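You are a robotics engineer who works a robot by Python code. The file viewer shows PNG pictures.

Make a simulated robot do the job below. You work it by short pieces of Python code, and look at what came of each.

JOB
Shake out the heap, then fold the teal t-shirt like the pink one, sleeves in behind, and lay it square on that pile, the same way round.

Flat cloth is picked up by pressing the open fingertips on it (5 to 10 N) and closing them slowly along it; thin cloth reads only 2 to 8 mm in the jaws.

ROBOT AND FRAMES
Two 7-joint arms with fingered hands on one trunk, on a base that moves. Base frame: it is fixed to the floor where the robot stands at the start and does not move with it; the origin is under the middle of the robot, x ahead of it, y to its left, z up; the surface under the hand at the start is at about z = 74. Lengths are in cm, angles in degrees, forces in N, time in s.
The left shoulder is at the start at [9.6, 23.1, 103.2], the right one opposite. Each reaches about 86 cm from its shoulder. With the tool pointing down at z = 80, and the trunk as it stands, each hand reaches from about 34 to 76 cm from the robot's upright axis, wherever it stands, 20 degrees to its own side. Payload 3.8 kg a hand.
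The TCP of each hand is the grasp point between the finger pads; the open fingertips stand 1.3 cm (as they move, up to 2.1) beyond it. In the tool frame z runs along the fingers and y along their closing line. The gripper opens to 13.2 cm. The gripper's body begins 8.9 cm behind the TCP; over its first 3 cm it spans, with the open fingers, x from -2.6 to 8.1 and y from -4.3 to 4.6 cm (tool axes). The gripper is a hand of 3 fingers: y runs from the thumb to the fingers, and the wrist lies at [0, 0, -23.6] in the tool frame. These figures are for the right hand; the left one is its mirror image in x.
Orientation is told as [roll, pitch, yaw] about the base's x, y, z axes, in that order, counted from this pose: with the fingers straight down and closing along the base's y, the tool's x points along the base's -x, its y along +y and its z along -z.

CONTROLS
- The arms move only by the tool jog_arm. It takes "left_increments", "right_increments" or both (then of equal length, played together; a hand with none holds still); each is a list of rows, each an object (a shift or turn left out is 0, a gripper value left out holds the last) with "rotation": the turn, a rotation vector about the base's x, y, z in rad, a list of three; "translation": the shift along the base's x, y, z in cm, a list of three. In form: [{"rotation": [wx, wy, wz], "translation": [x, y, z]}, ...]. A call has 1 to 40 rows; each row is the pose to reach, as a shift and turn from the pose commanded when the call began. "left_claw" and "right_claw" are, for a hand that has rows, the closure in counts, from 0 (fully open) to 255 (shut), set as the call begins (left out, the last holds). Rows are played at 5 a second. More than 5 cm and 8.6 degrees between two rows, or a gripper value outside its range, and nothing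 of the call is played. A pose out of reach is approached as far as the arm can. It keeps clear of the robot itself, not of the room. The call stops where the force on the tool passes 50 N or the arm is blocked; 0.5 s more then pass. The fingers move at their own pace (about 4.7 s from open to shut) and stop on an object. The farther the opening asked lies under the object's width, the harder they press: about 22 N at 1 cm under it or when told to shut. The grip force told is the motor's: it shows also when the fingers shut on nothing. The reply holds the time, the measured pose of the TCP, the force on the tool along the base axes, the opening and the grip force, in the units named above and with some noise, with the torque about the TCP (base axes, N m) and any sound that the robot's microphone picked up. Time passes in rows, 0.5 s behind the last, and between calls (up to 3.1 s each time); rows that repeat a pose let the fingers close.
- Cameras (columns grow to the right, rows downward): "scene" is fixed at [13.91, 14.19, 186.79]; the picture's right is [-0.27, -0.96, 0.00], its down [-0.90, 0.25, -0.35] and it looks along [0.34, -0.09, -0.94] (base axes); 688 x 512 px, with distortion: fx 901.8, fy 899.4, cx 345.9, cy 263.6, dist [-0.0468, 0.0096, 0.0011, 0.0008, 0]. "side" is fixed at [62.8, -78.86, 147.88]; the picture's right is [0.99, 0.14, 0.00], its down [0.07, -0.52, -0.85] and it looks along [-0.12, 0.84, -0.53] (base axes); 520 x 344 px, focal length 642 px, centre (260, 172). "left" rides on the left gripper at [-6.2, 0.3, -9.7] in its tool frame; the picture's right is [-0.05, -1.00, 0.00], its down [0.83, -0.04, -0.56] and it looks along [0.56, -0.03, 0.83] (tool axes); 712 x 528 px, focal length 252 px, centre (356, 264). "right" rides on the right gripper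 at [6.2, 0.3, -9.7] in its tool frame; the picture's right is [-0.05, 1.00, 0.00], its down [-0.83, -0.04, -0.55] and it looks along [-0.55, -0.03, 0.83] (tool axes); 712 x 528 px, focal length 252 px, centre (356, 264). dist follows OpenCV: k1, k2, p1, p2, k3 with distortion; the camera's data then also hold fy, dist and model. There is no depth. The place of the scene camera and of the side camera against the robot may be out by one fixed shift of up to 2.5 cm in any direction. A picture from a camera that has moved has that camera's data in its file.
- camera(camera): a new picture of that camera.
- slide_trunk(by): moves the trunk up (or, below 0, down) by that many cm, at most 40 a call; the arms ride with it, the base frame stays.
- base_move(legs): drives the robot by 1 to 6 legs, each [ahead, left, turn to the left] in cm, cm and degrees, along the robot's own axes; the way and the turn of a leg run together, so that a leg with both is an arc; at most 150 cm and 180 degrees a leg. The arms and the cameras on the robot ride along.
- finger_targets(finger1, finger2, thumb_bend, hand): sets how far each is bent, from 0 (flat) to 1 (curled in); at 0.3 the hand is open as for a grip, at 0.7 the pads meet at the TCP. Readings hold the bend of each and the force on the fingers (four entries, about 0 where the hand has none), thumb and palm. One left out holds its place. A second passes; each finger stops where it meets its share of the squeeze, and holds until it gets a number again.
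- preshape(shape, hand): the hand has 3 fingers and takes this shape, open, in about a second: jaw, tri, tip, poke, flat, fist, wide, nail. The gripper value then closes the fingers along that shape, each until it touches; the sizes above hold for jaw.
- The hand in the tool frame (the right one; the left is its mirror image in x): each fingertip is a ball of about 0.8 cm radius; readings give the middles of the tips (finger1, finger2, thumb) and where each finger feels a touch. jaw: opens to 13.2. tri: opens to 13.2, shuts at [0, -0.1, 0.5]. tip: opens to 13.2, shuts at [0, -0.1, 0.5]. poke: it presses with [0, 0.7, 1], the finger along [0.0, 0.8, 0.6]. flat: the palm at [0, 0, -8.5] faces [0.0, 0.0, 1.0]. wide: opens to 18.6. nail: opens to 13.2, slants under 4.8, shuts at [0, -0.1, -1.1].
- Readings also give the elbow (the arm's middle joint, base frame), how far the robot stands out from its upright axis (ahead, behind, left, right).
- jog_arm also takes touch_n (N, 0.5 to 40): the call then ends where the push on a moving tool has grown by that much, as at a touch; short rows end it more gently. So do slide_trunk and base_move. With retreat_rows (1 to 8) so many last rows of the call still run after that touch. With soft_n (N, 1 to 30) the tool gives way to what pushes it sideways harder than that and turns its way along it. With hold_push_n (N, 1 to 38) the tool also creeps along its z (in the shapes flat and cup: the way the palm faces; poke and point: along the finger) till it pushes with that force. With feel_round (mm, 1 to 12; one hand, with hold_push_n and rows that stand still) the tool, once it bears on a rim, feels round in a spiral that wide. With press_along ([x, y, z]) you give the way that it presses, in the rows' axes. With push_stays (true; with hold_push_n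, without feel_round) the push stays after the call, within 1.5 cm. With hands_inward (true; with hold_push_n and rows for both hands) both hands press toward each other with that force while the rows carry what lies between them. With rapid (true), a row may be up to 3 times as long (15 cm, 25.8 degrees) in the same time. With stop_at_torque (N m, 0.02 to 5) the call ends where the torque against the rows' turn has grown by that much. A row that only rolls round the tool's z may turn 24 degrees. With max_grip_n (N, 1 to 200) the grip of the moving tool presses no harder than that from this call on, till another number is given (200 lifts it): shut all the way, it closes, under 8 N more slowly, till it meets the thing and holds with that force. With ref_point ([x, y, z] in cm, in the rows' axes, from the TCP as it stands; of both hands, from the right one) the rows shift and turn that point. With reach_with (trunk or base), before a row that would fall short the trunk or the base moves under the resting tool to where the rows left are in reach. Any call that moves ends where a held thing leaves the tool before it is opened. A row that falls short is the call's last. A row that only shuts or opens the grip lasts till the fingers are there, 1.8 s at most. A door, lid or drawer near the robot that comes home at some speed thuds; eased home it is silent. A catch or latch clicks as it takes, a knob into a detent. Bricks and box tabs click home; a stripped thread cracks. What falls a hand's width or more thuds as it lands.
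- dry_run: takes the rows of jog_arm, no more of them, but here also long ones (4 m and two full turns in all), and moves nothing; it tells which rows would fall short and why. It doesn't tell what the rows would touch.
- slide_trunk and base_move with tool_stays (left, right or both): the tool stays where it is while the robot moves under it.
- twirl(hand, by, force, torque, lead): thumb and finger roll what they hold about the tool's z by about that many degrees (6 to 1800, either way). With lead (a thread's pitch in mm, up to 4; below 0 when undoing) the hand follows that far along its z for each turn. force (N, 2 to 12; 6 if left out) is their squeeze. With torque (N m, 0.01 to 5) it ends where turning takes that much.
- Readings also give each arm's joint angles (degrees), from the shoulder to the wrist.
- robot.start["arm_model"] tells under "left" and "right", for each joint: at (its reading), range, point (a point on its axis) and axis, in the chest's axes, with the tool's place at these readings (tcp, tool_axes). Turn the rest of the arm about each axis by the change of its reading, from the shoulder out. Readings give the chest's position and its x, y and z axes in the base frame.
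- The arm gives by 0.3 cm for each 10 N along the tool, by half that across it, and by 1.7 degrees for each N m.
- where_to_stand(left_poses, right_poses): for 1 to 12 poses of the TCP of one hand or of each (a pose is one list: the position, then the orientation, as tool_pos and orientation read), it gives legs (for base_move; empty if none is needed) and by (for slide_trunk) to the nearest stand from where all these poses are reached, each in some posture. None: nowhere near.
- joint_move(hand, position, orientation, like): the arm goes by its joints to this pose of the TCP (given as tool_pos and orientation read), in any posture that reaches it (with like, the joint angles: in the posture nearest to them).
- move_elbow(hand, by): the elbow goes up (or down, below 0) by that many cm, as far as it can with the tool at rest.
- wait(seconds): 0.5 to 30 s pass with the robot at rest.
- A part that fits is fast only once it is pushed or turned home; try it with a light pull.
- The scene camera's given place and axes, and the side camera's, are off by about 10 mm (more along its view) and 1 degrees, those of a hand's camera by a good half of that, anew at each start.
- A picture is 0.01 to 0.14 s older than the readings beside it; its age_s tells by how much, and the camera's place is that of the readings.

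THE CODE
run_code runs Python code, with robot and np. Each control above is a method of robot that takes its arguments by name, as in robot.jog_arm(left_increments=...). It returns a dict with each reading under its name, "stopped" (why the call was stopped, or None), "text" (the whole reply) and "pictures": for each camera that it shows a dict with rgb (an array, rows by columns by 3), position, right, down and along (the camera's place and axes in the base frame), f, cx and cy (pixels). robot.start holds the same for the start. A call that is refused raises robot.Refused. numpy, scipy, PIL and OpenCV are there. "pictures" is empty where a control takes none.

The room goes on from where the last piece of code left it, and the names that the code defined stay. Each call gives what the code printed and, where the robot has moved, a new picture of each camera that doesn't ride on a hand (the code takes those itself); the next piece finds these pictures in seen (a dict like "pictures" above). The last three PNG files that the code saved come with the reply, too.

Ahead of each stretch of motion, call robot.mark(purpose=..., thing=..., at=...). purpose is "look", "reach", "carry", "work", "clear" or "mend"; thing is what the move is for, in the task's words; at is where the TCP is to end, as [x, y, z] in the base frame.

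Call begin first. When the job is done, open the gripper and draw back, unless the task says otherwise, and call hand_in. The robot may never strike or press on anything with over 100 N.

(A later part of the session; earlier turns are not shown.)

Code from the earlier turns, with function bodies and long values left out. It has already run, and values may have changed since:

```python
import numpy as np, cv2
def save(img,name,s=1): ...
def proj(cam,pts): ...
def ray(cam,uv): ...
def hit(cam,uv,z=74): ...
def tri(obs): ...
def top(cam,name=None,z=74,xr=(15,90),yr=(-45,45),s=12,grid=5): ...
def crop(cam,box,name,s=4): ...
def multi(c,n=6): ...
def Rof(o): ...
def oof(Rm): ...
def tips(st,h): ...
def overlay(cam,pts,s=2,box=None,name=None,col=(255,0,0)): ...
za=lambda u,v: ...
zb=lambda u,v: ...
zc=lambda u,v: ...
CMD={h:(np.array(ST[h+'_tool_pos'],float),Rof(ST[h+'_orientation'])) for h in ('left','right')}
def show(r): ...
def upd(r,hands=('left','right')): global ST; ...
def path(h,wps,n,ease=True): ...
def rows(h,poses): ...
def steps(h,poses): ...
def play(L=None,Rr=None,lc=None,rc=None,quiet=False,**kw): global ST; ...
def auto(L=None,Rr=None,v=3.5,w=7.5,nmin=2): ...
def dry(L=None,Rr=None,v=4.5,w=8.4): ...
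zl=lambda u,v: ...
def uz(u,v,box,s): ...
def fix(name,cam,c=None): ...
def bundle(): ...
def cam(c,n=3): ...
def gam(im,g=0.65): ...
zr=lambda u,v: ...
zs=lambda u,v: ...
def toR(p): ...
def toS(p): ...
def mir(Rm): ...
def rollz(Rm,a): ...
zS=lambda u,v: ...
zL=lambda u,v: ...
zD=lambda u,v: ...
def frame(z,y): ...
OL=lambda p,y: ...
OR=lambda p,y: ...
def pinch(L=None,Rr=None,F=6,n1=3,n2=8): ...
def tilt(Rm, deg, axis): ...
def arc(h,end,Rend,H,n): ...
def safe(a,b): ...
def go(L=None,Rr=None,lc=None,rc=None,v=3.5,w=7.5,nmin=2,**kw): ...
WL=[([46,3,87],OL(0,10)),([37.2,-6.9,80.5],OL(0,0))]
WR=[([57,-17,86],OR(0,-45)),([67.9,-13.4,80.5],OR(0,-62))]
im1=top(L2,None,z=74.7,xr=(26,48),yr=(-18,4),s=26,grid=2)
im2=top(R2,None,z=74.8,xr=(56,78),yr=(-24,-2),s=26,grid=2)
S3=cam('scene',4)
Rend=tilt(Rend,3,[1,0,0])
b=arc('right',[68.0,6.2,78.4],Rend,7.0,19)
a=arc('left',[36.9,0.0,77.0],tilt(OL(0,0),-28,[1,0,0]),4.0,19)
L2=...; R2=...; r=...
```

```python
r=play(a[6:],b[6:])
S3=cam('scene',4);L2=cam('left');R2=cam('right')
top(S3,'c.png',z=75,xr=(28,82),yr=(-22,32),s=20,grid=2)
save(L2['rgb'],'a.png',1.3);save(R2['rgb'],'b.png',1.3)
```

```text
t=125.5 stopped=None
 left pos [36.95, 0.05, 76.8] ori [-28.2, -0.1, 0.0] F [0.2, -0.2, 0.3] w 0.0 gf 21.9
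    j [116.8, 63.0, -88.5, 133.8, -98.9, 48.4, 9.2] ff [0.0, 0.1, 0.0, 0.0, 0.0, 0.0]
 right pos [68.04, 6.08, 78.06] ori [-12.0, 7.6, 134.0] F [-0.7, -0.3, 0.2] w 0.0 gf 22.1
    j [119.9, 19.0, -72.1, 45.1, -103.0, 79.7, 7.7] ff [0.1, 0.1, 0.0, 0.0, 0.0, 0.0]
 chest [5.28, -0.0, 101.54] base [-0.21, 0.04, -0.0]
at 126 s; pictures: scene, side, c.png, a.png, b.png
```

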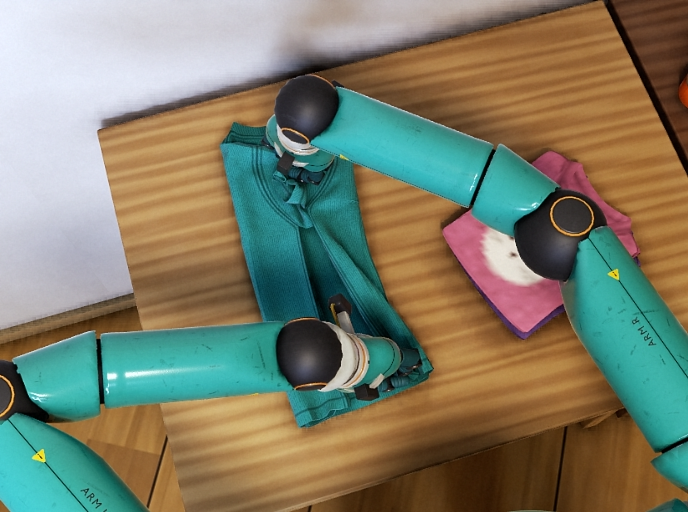

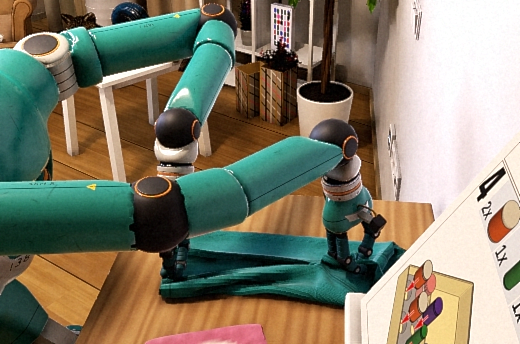

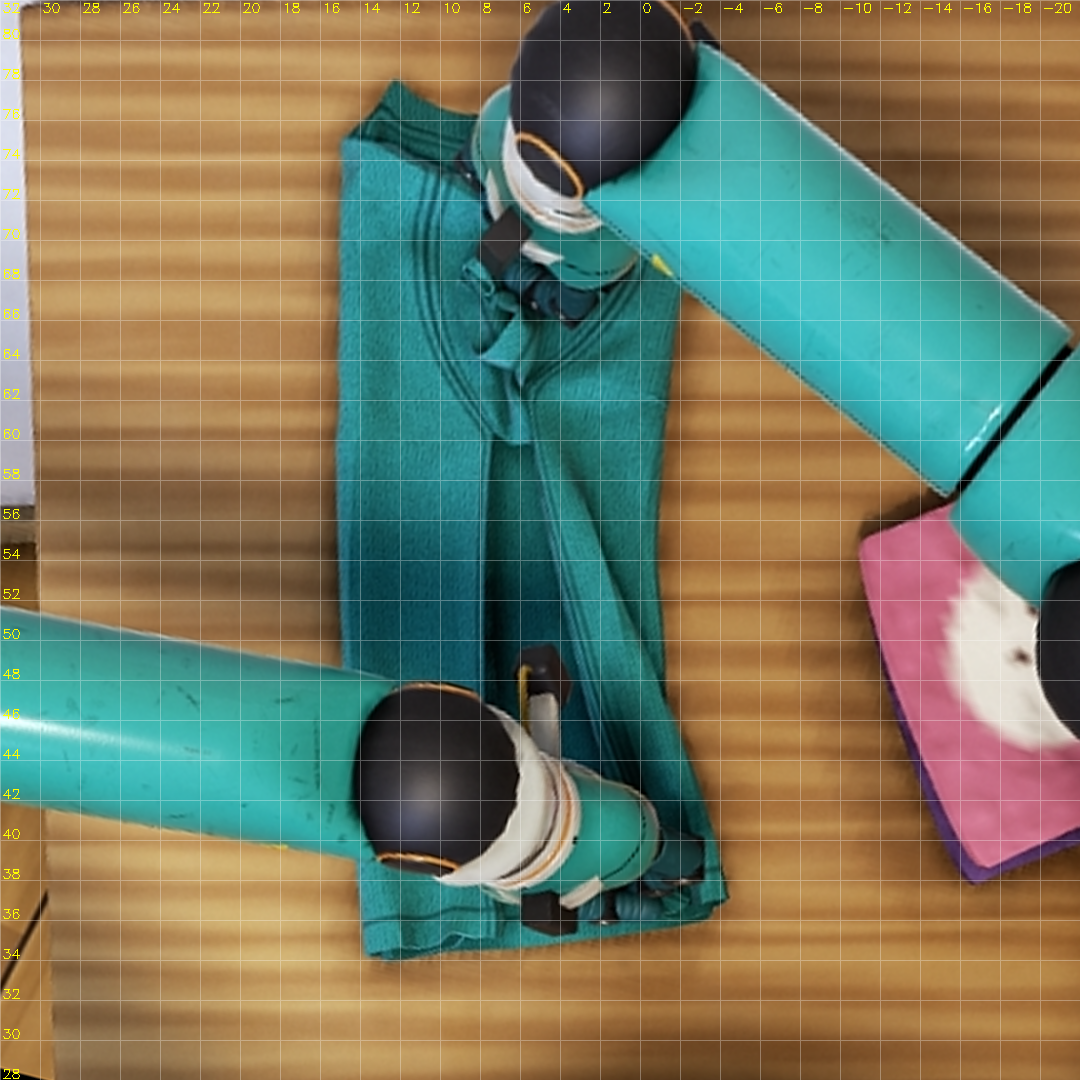

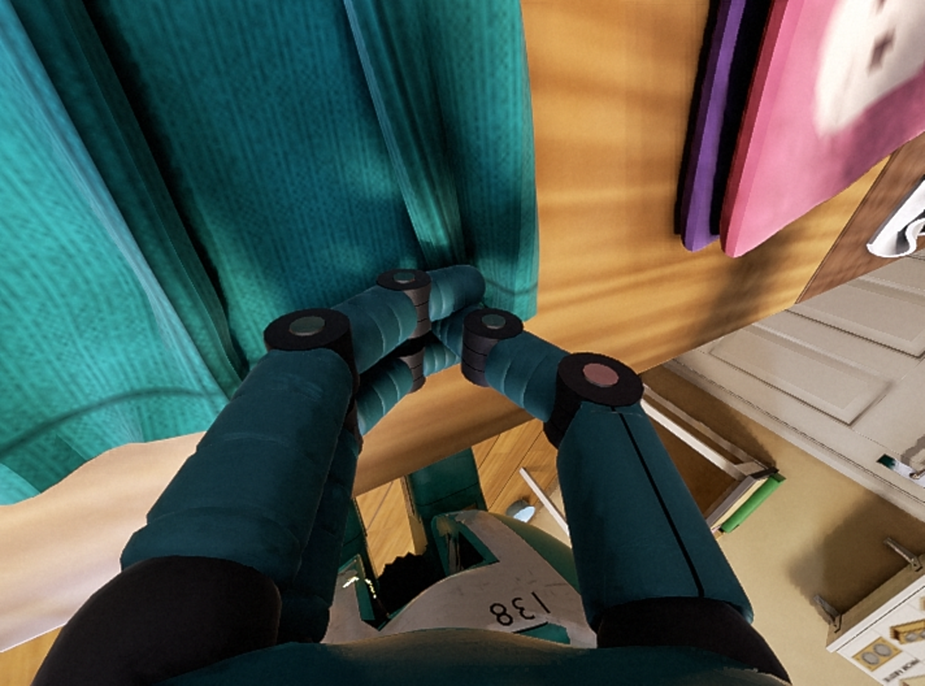

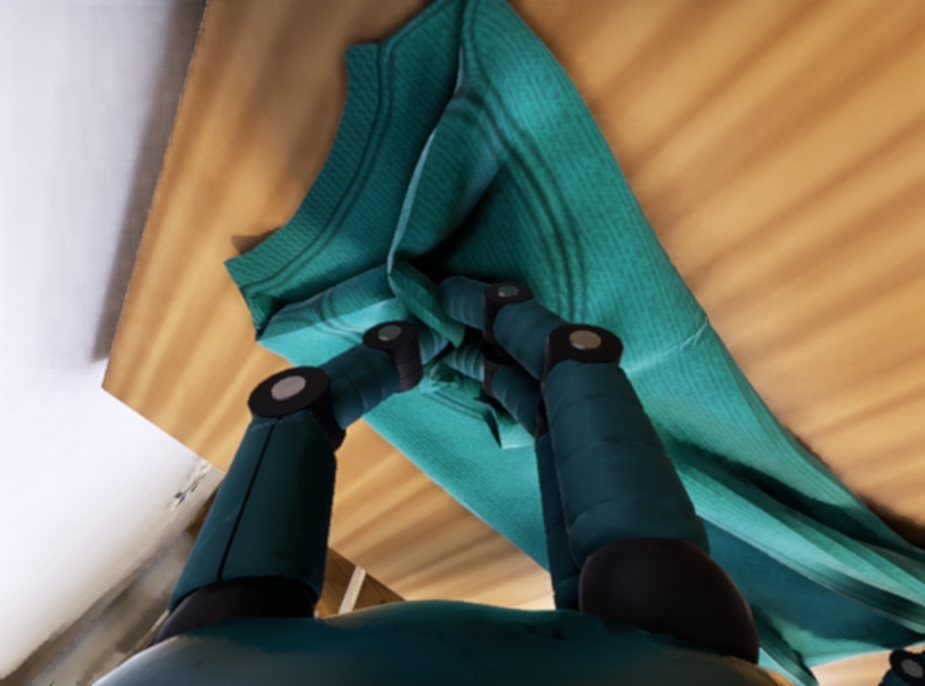

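```python
robot.mark(purpose='work',thing='square the right flap of the teal t-shirt',at=[66.1,5,77.8])
r=go([([35.9,1.2,77.6],None),([34.6,2.4,77.0],tilt(OL(0,0),-24,[1,0,0]))],[([67,5.4,78.4],None),([66.0,4.9,77.8],None)],v=0.9)
S3=cam('scene',4);L2=cam('left');R2=cam('right')
top(S3,'c.png',z=75,xr=(28,82),yr=(-22,32),s=20,grid=2)
save(L2['rgb'],'a.png',1.3);save(R2['rgb'],'b.png',1.3)
```

```text
t=127.2 stopped=None
 left pos [34.65, 2.46, 76.79] ori [-24.0, 0.1, 0.1] F [0.7, -0.4, 0.5] w 0.0 gf 22.1
    j [117.9, 65.0, -88.8, 139.0, -99.4, 52.8, 12.8] ff [0.0, 0.0, 0.1, 0.0, 0.0, 0.0]
 right pos [66.1, 4.8, 77.4] ori [-12.0, 7.6, 133.6] F [-0.3, 0.6, 0.7] w 0.0 gf 21.6
    j [117.7, 24.7, -72.7, 57.5, -104.0, 80.5, 14.5] ff [0.0, 0.0, 0.0, 0.0, 0.1, 0.0]
 chest [5.29, -0.0, 101.54] base [-0.21, 0.04, -0.0]
at 127 s; pictures: scene, side, c.png, a.png, b.png
```

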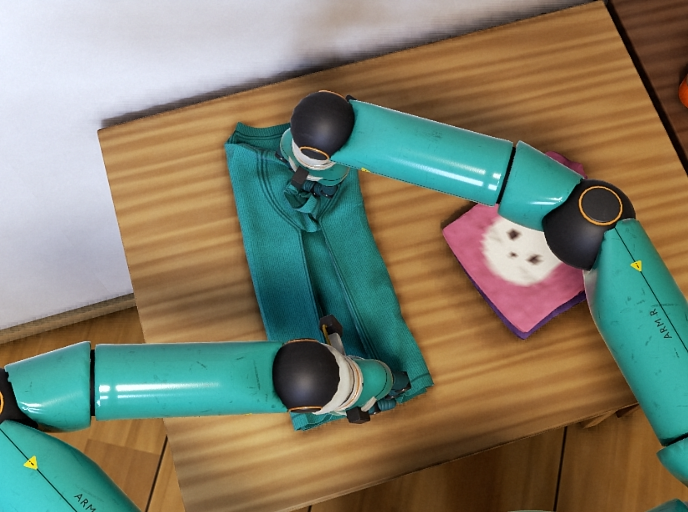

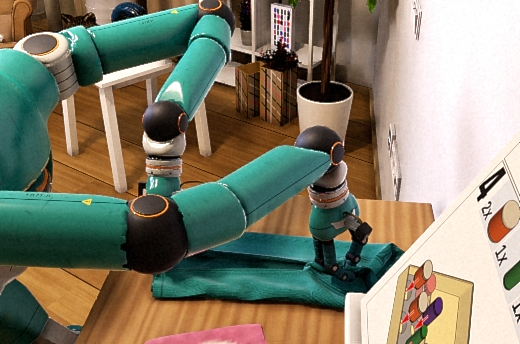

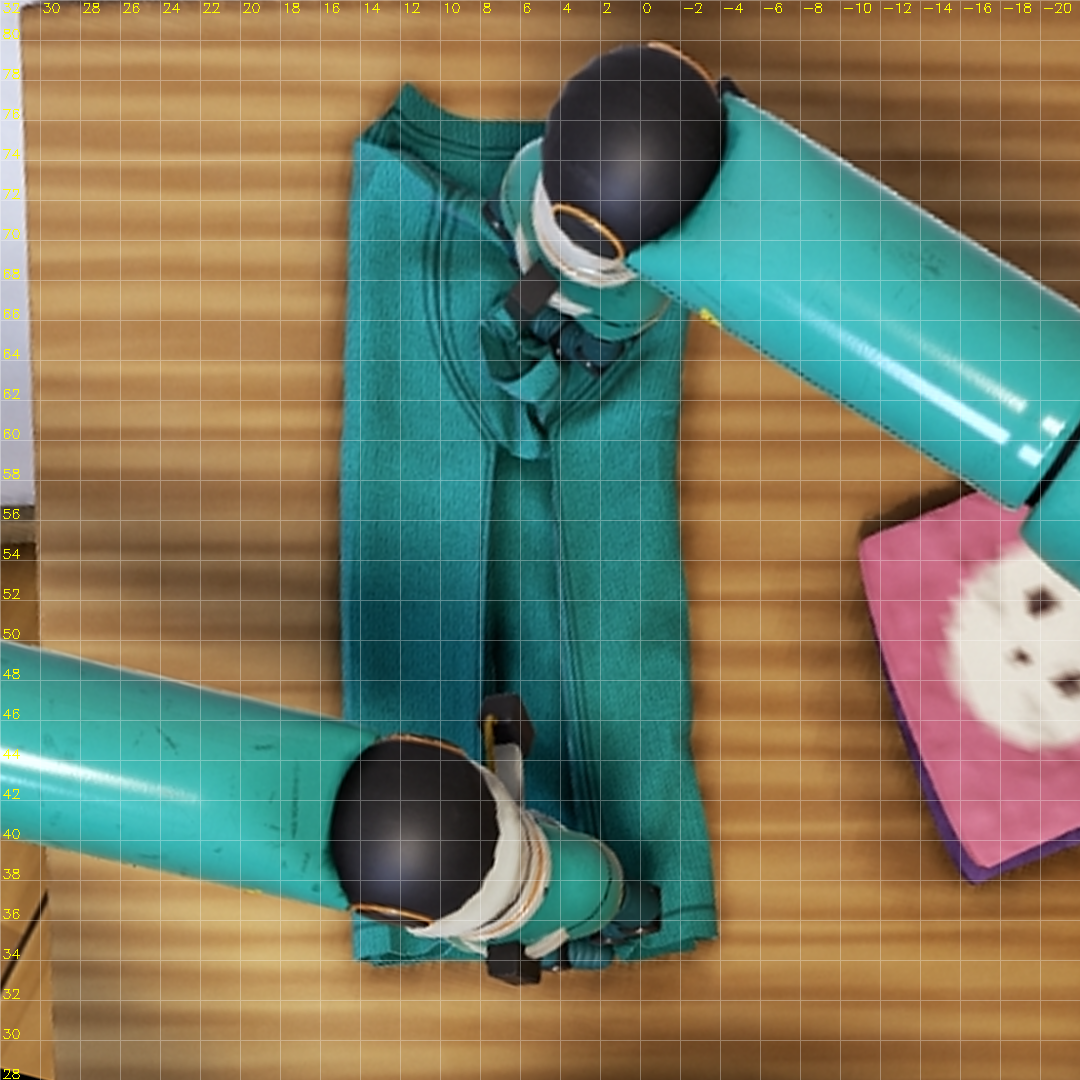

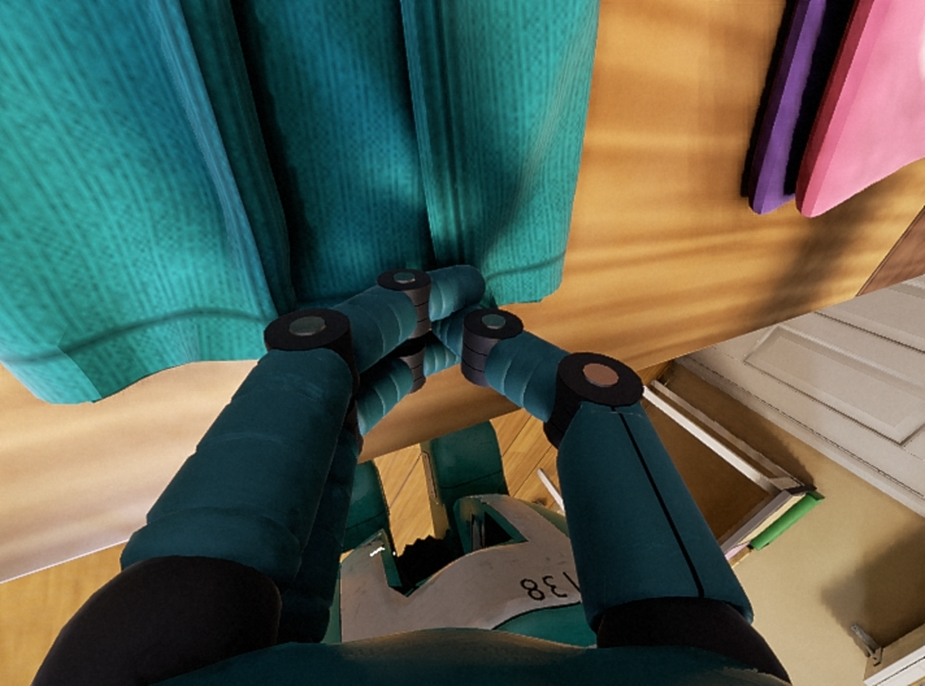

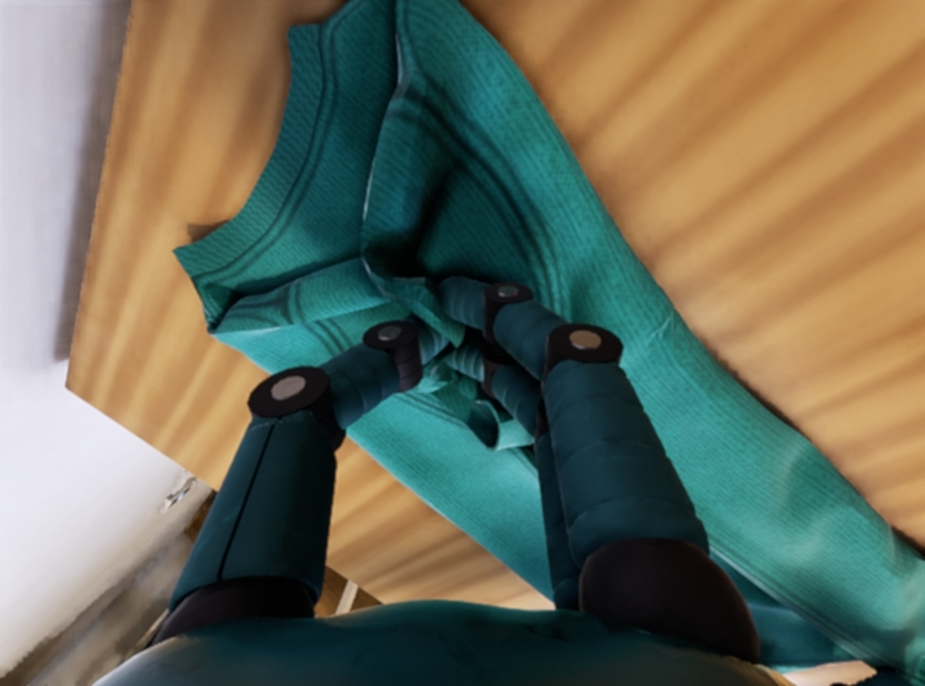

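```python
robot.mark(purpose='clear',thing='right flap of the teal t-shirt',at=[68,7.5,82])
a=path('left',[([34.6,3.0,77.1],tilt(OL(0,0),-15,[1,0,0]))],4)
b=path('right',[([66.1,5.0,77.6],None)],4)
r=play(a,b,lc=195,rc=195,quiet=True)
WL=[([34.9,5.6,77.3],tilt(OL(0,3),-10,[1,0,0])),([35.3,9,81.5],OL(0,20)),([35.3,12.4,82],OL(0,85))]
WR=[([68.2,8.0,77.7],tilt(CMD['right'][1],-3,[0,1,0])),([67,7.5,82.5],None),([55,-8,87],Rof([0,0,115]))]
robot.mark(purpose='reach',thing='hem corners of the teal t-shirt',at=[35.3,12.4,82])
r=go(WL,WR,v=3)
S3=cam('scene',4);L2=cam('left');R2=cam('right');D3=cam('side')
top(S3,'c.png',z=75,xr=(28,82),yr=(-22,32),s=20,grid=2)
save(R2['rgb'],'a.png',1.3);save(gam(D3['rgb'][150:344,130:430]),'b.png',3.6)
```

```text
t=132.1 stopped=None
 left pos [35.35, 12.37, 81.75] ori [-0.2, 0.1, 85.0] F [0.3, -0.3, 0.2] w 3.07 gf 0.1
    j [135.8, 69.5, -94.2, 138.3, -79.1, 73.5, 89.6] ff [0.0, 0.0, 0.0, 0.0, 0.1, 0.0]
 right pos [55.02, -8.17, 86.59] ori [0.0, 0.3, 115.1] F [-0.2, 0.6, 0.0] w 3.09 gf 0.1
    j [117.2, 49.8, -63.8, 89.5, -87.0, 101.1, 41.3] ff [0.0, 0.0, 0.1, 0.0, 0.1, 0.1]
 chest [5.28, -0.0, 101.59] base [-0.21, 0.04, -0.0]
at 132 s; pictures: scene, side, c.png, a.png, b.png
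```

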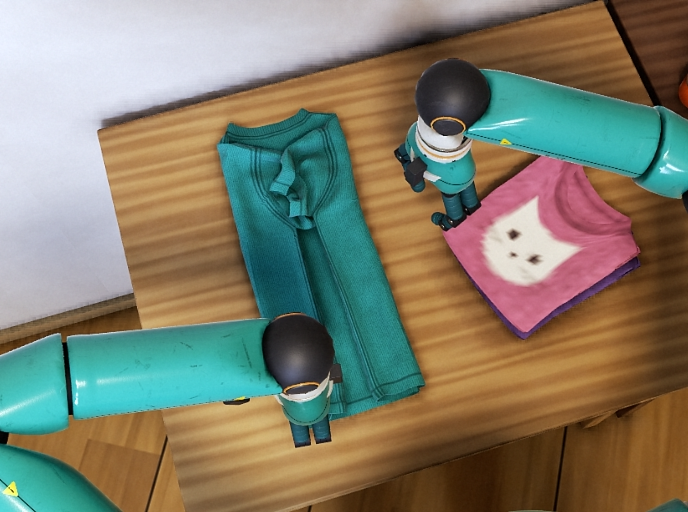

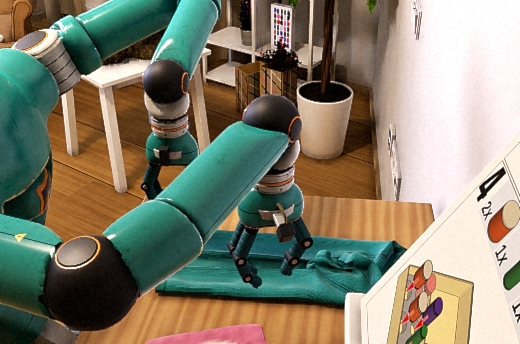

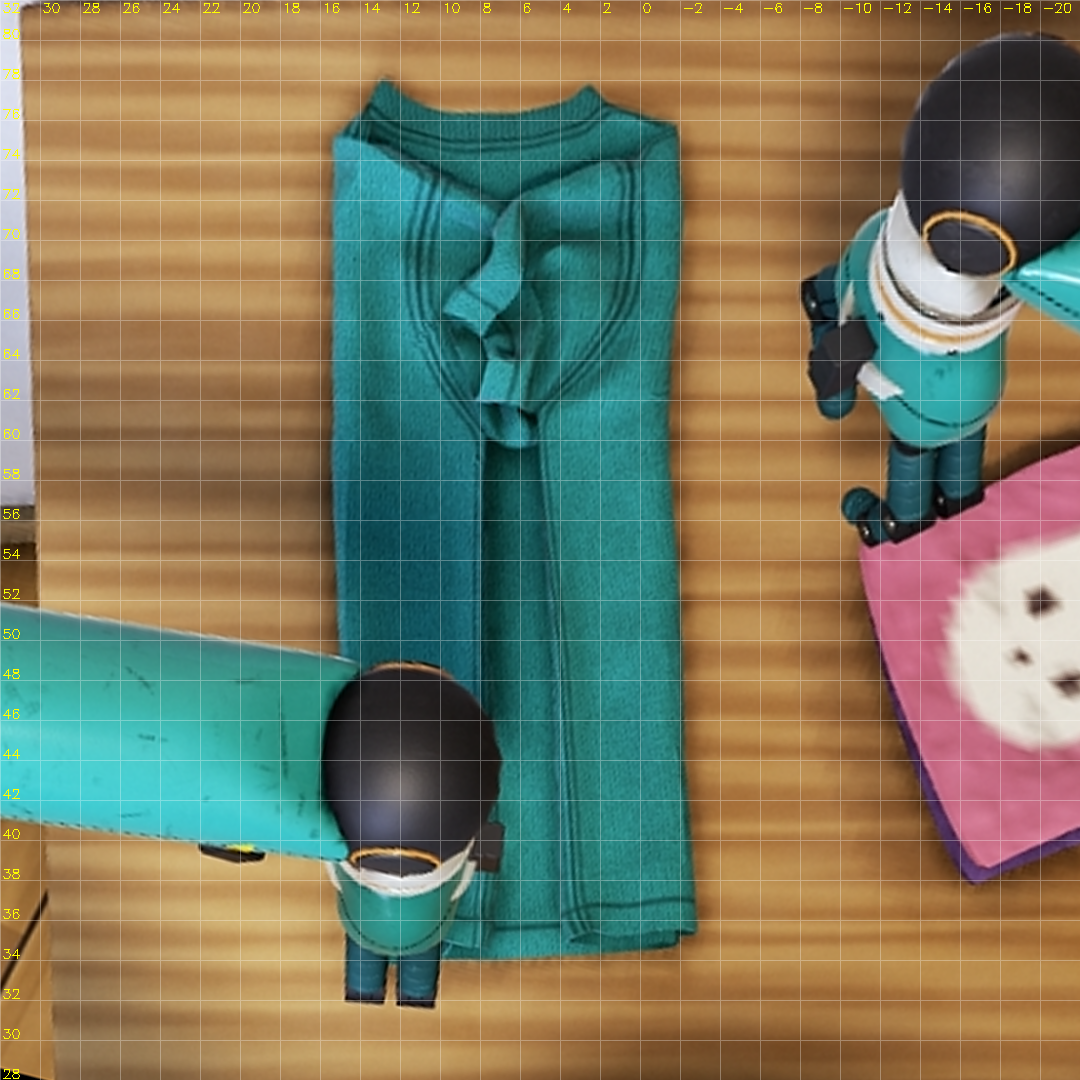

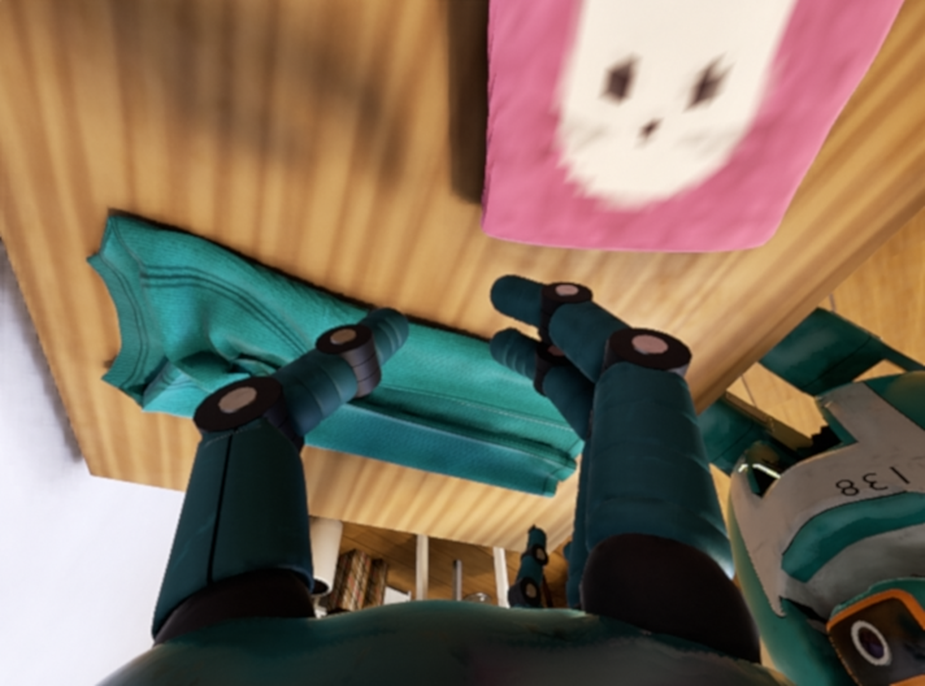

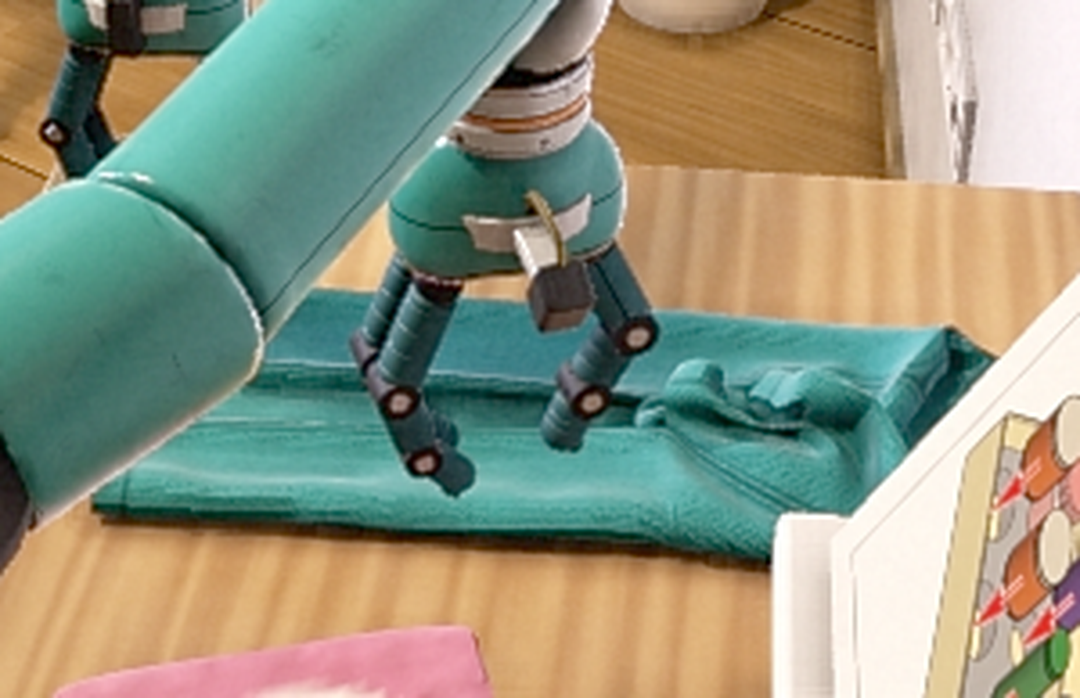

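```python
S3=cam('scene',10);D3=cam('side',10);R2=cam('right',6)
save(gam(S3['rgb'][100:250,210:370],.8),'a.png',6.5)
save(gam(D3['rgb'][225:315,285:410],.7),'b.png',9)
save(gam(R2['rgb'][150:340,50:280],.8),'c.png',4.5)
```

```text
at 132 s; pictures: a.png, b.png, c.png
```

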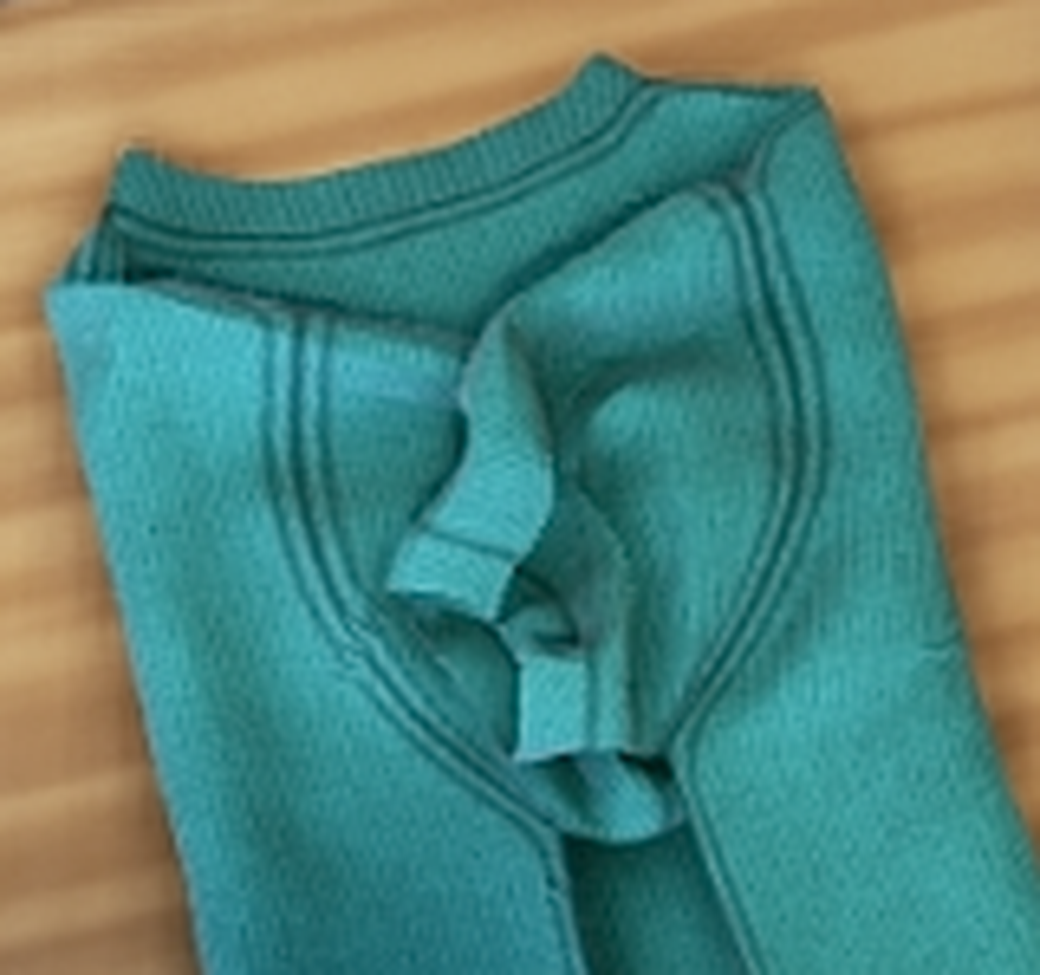

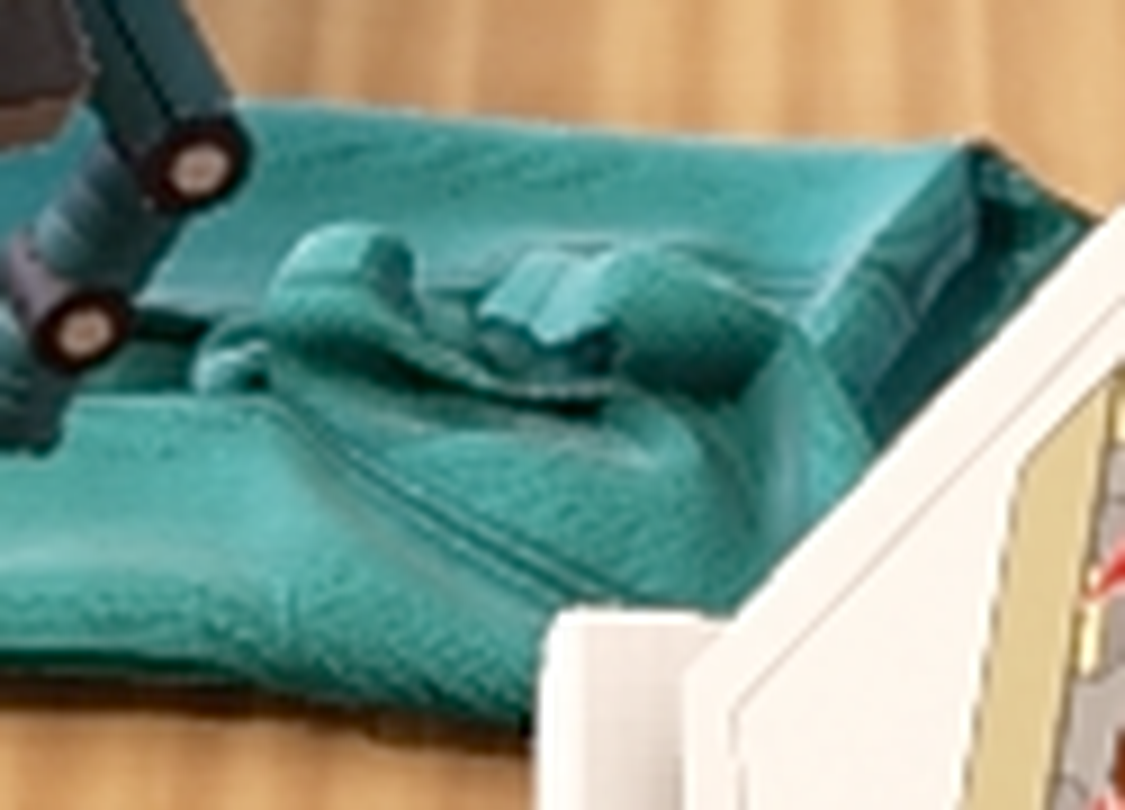

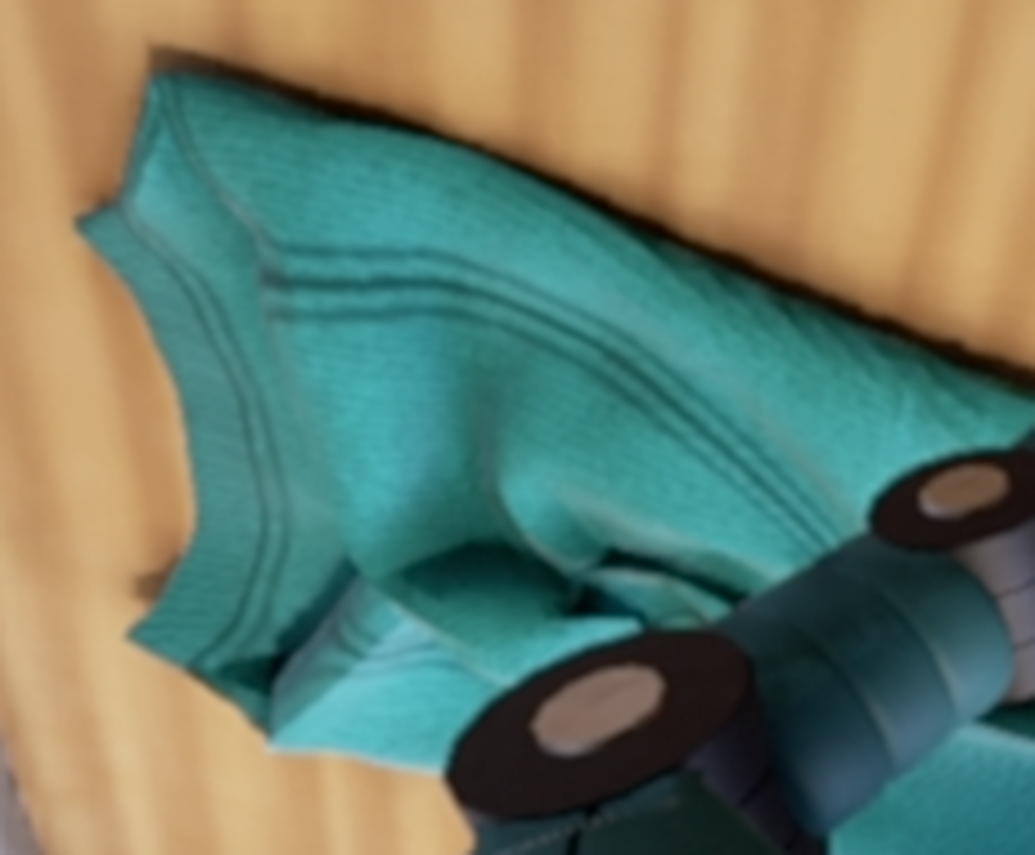

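```python
zS=lambda u,v:uz(u,v,(210,100),6.5); zD=lambda u,v:uz(u,v,(285,225),9); zR=lambda u,v:uz(u,v,(50,150),4.5)
print('cuff1',tri([(S3,zS(498,618)),(D3,zD(478,315))]))
print('cuff2',tri([(S3,zS(518,760)),(D3,zD(305,230))]))
print('cuff bend',tri([(S3,zS(503,315)),(D3,zD(790,330))]))
print('armpit',tri([(S3,zS(677,740)),(D3,zD(270,400))]))
print('left corner',tri([(S3,zS(48,290)),(D3,zD(975,142))]),tri([(S3,zS(48,290)),(R2,zR(268,745))]))
print('right corner',tri([(S3,zS(820,92)),(R2,zR(155,75))]))
print('collar tips',tri([(S3,zS(600,55)),(R2,zR(76,220))]),tri([(S3,zS(130,150)),(R2,zR(128,635))]))
```

```text
cuff1 (array([64.77663903,  7.84395164, 75.94363853]), [0.004598235427731589, 0.0045982354277451015])
cuff2 (array([61.22541544,  8.31534933, 77.14692191]), [0.171209279932361, 0.17120927993235874])
cuff bend (array([70.58480815,  6.19737789, 77.68074954]), [0.07971455946689913, 0.07971455946687765])
armpit (array([61.09382928,  4.92660224, 75.91778647]), [0.09032968587728124, 0.09032968587726965])
left corner (array([74.56828285, 15.16847057, 75.60652693]), [0.21982192291429367, 0.21982192291430103]) (array([74.70378133, 15.18696721, 76.18708294]), [0.191693442308587, 0.1916934423085906])
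right corner (array([75.3013682 , -1.77917327, 75.70443374]), [0.08799010588267255, 0.08799010588269303])
collar tips (array([77.90154158,  2.4602167 , 74.84846448]), [0.10693552641848426, 0.10693552641849327]) (array([77.63855898, 12.80013457, 75.93232582]), [0.14768485715673163, 0.1476848571567161])
at 132 s; pictures: none, as the robot has not moved
```

```python
Rs=tilt(tilt(Rof([0,0,92]),14,[1,0,0]),-5,[0,1,0])
WR=[([63.5,0,81],tilt(Rof([0,0,98]),8,[1,0,0])),([65.8,3.8,77.6],Rs),([65.5,7,77.0],Rs),([65.1,10.2,76.9],tilt(Rs,4,[1,0,0])),([63.5,9.8,81],tilt(Rs,4,[1,0,0]))]
robot.mark(purpose='work',thing='smooth the sleeves of the teal t-shirt',at=[65.1,10.2,76.9])
r=go(None,WR,v=1.8,rc=185,quiet=True)
robot.mark(purpose='reach',thing='hem corners of the teal t-shirt',at=[35.8,-0.6,80.5])
r=go([([35.1,12.2,80.5],OL(0,90))],[([50,1,84],tilt(Rof([0,0,92]),6,[1,0,0])),([35.8,-0.6,80.8],Rof([0,0,92]))],lc=180,rc=180)
S3=cam('scene',4);L2=cam('left');R2=cam('right');D3=cam('side',4)
top(S3,'c.png',z=75,xr=(28,82),yr=(-22,32),s=20,grid=2)
save(gam(D3['rgb'][200:330,230:410],.7),'b.png',6)
im1=top(L2,None,z=75,xr=(26,46),yr=(2,22),s=26,grid=2)
im2=top(R2,None,z=75,xr=(26,46),yr=(-10,10),s=26,grid=2)
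save(np.hstack([im1,im2]),'a.png')
```

```text
t=139.6 stopped=None
 left pos [35.17, 12.18, 80.28] ori [-0.1, 0.1, 89.8] F [0.2, -0.1, 0.3] w 3.82 gf 0.1
    j [134.1, 68.2, -95.2, 138.6, -82.0, 72.4, 95.9] ff [0.1, 0.0, 0.1, 0.0, 0.0, 0.0]
 right pos [35.86, -0.71, 80.43] ori [0.2, 0.0, 91.8] F [-0.1, 0.3, -0.1] w 3.89 gf 0.1
    j [113.0, 41.4, -66.8, 123.6, -88.7, 96.2, 105.1] ff [0.1, 0.0, 0.1, 0.1, 0.0, 0.1]
 chest [5.28, 0.01, 101.59] base [-0.21, 0.04, -0.0]
at 140 s; pictures: scene, side, c.png, b.png, a.png
```

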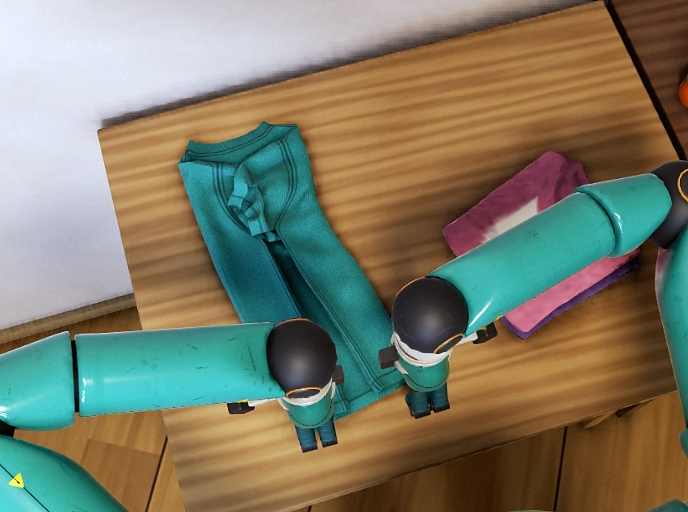

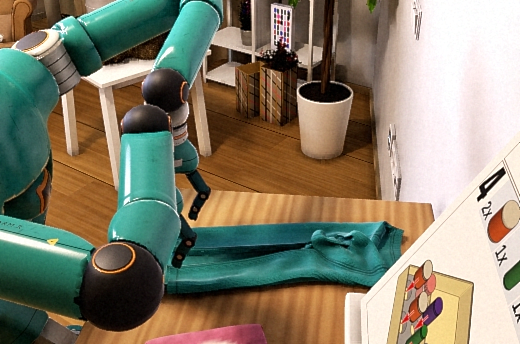

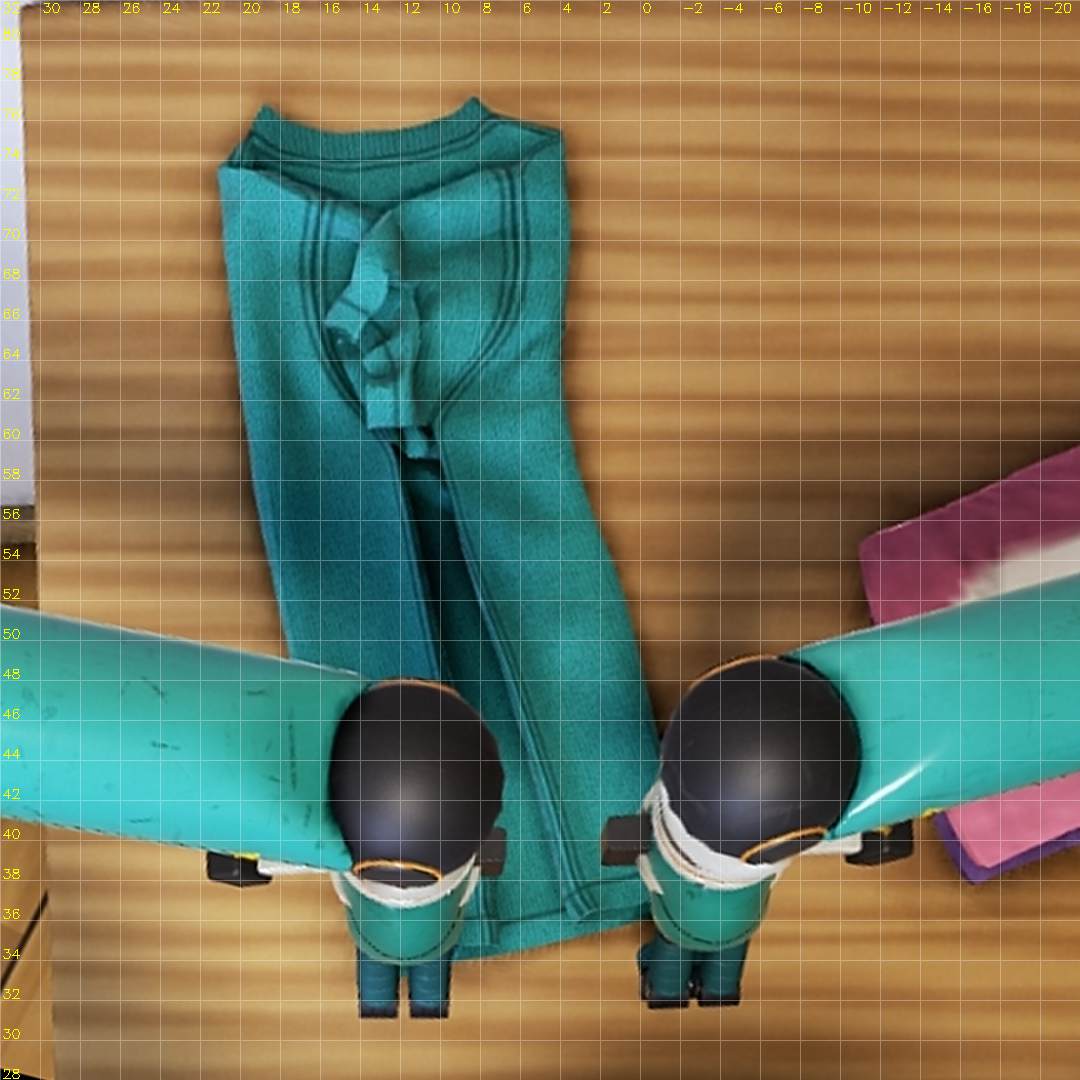

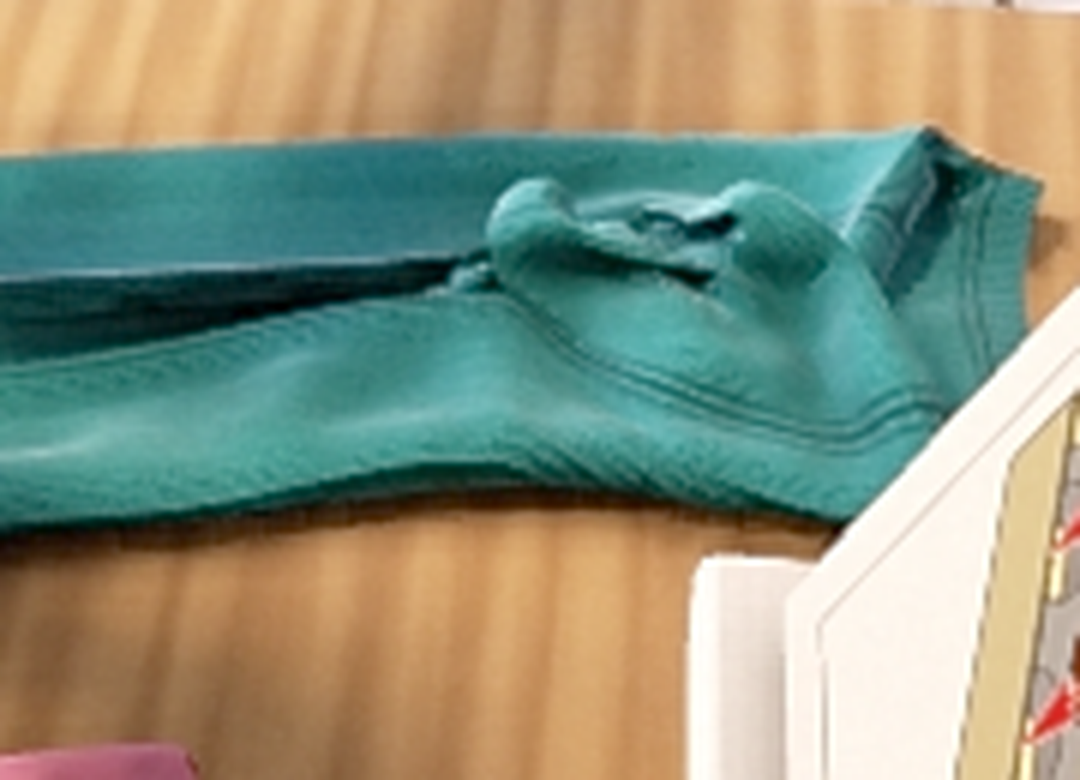

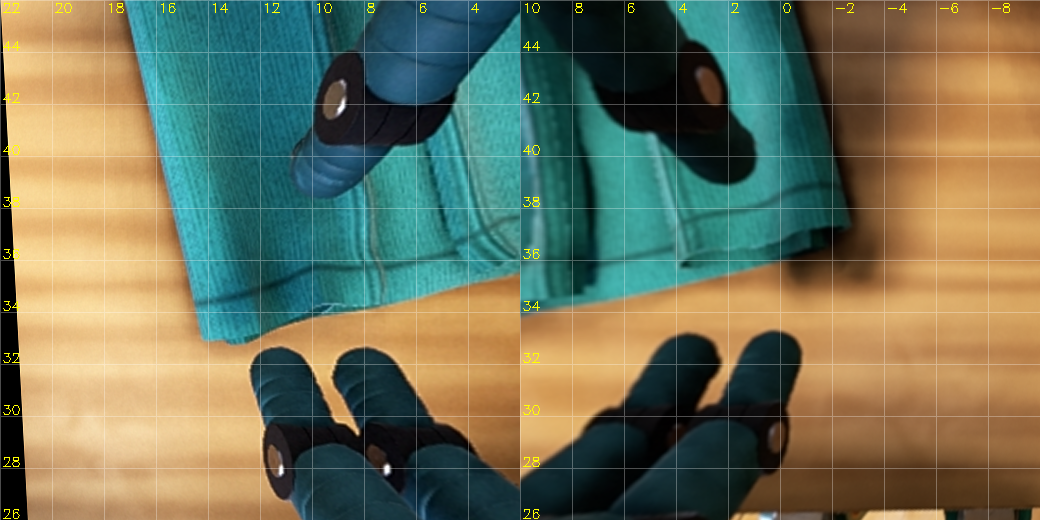

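```python
robot.mark(purpose='reach',thing='hem corners of the teal t-shirt',at=[34.7,12.5,75.4])
r=go([([34.7,12.5,78],OL(0,101)),([34.7,12.5,75.6],OL(0,103))],[([37.5,0,78.3],Rof([0,0,101])),([37.7,0,75.95],Rof([0,0,103]))],v=2,quiet=True)
print(r['left_contact_force'],r['right_contact_force'])
r=pinch(1,1,n1=2,n2=8)
L2=cam('left');R2=cam('right')
save(np.hstack([L2['rgb'][90:370,200:520],R2['rgb'][90:370,200:520]]),'a.png',2.2)
S3=cam('scene',4);top(S3,'c.png',z=75,xr=(28,82),yr=(-22,32),s=20,grid=2)
```

```text
[0.8, 0.4, 4.5] [0.4, -1.2, 7.5]
pressed [([34.73, 12.51, 75.5], [0.6, 0.6, 6.2]), ([37.81, -0.1, 75.9], [-0.2, -0.6, 6.2])]
shut [([34.77, 12.49, 75.49], [1.8, -0.3, 6.0], 0.38, [[-1.2, 0.26, 0.4], [1.25, 0.28, 0.47], [-0.04, -1.42, 0.29]]), ([37.85, -0.08, 75.93], [0.0, 1.1, 6.0], 0.04, [[1.18, 0.4, 0.55], [-1.14, 0.56, 0.54], [0.01, -1.35, 0.39]])]
at 145 s; pictures: scene, side, a.png, c.png
```

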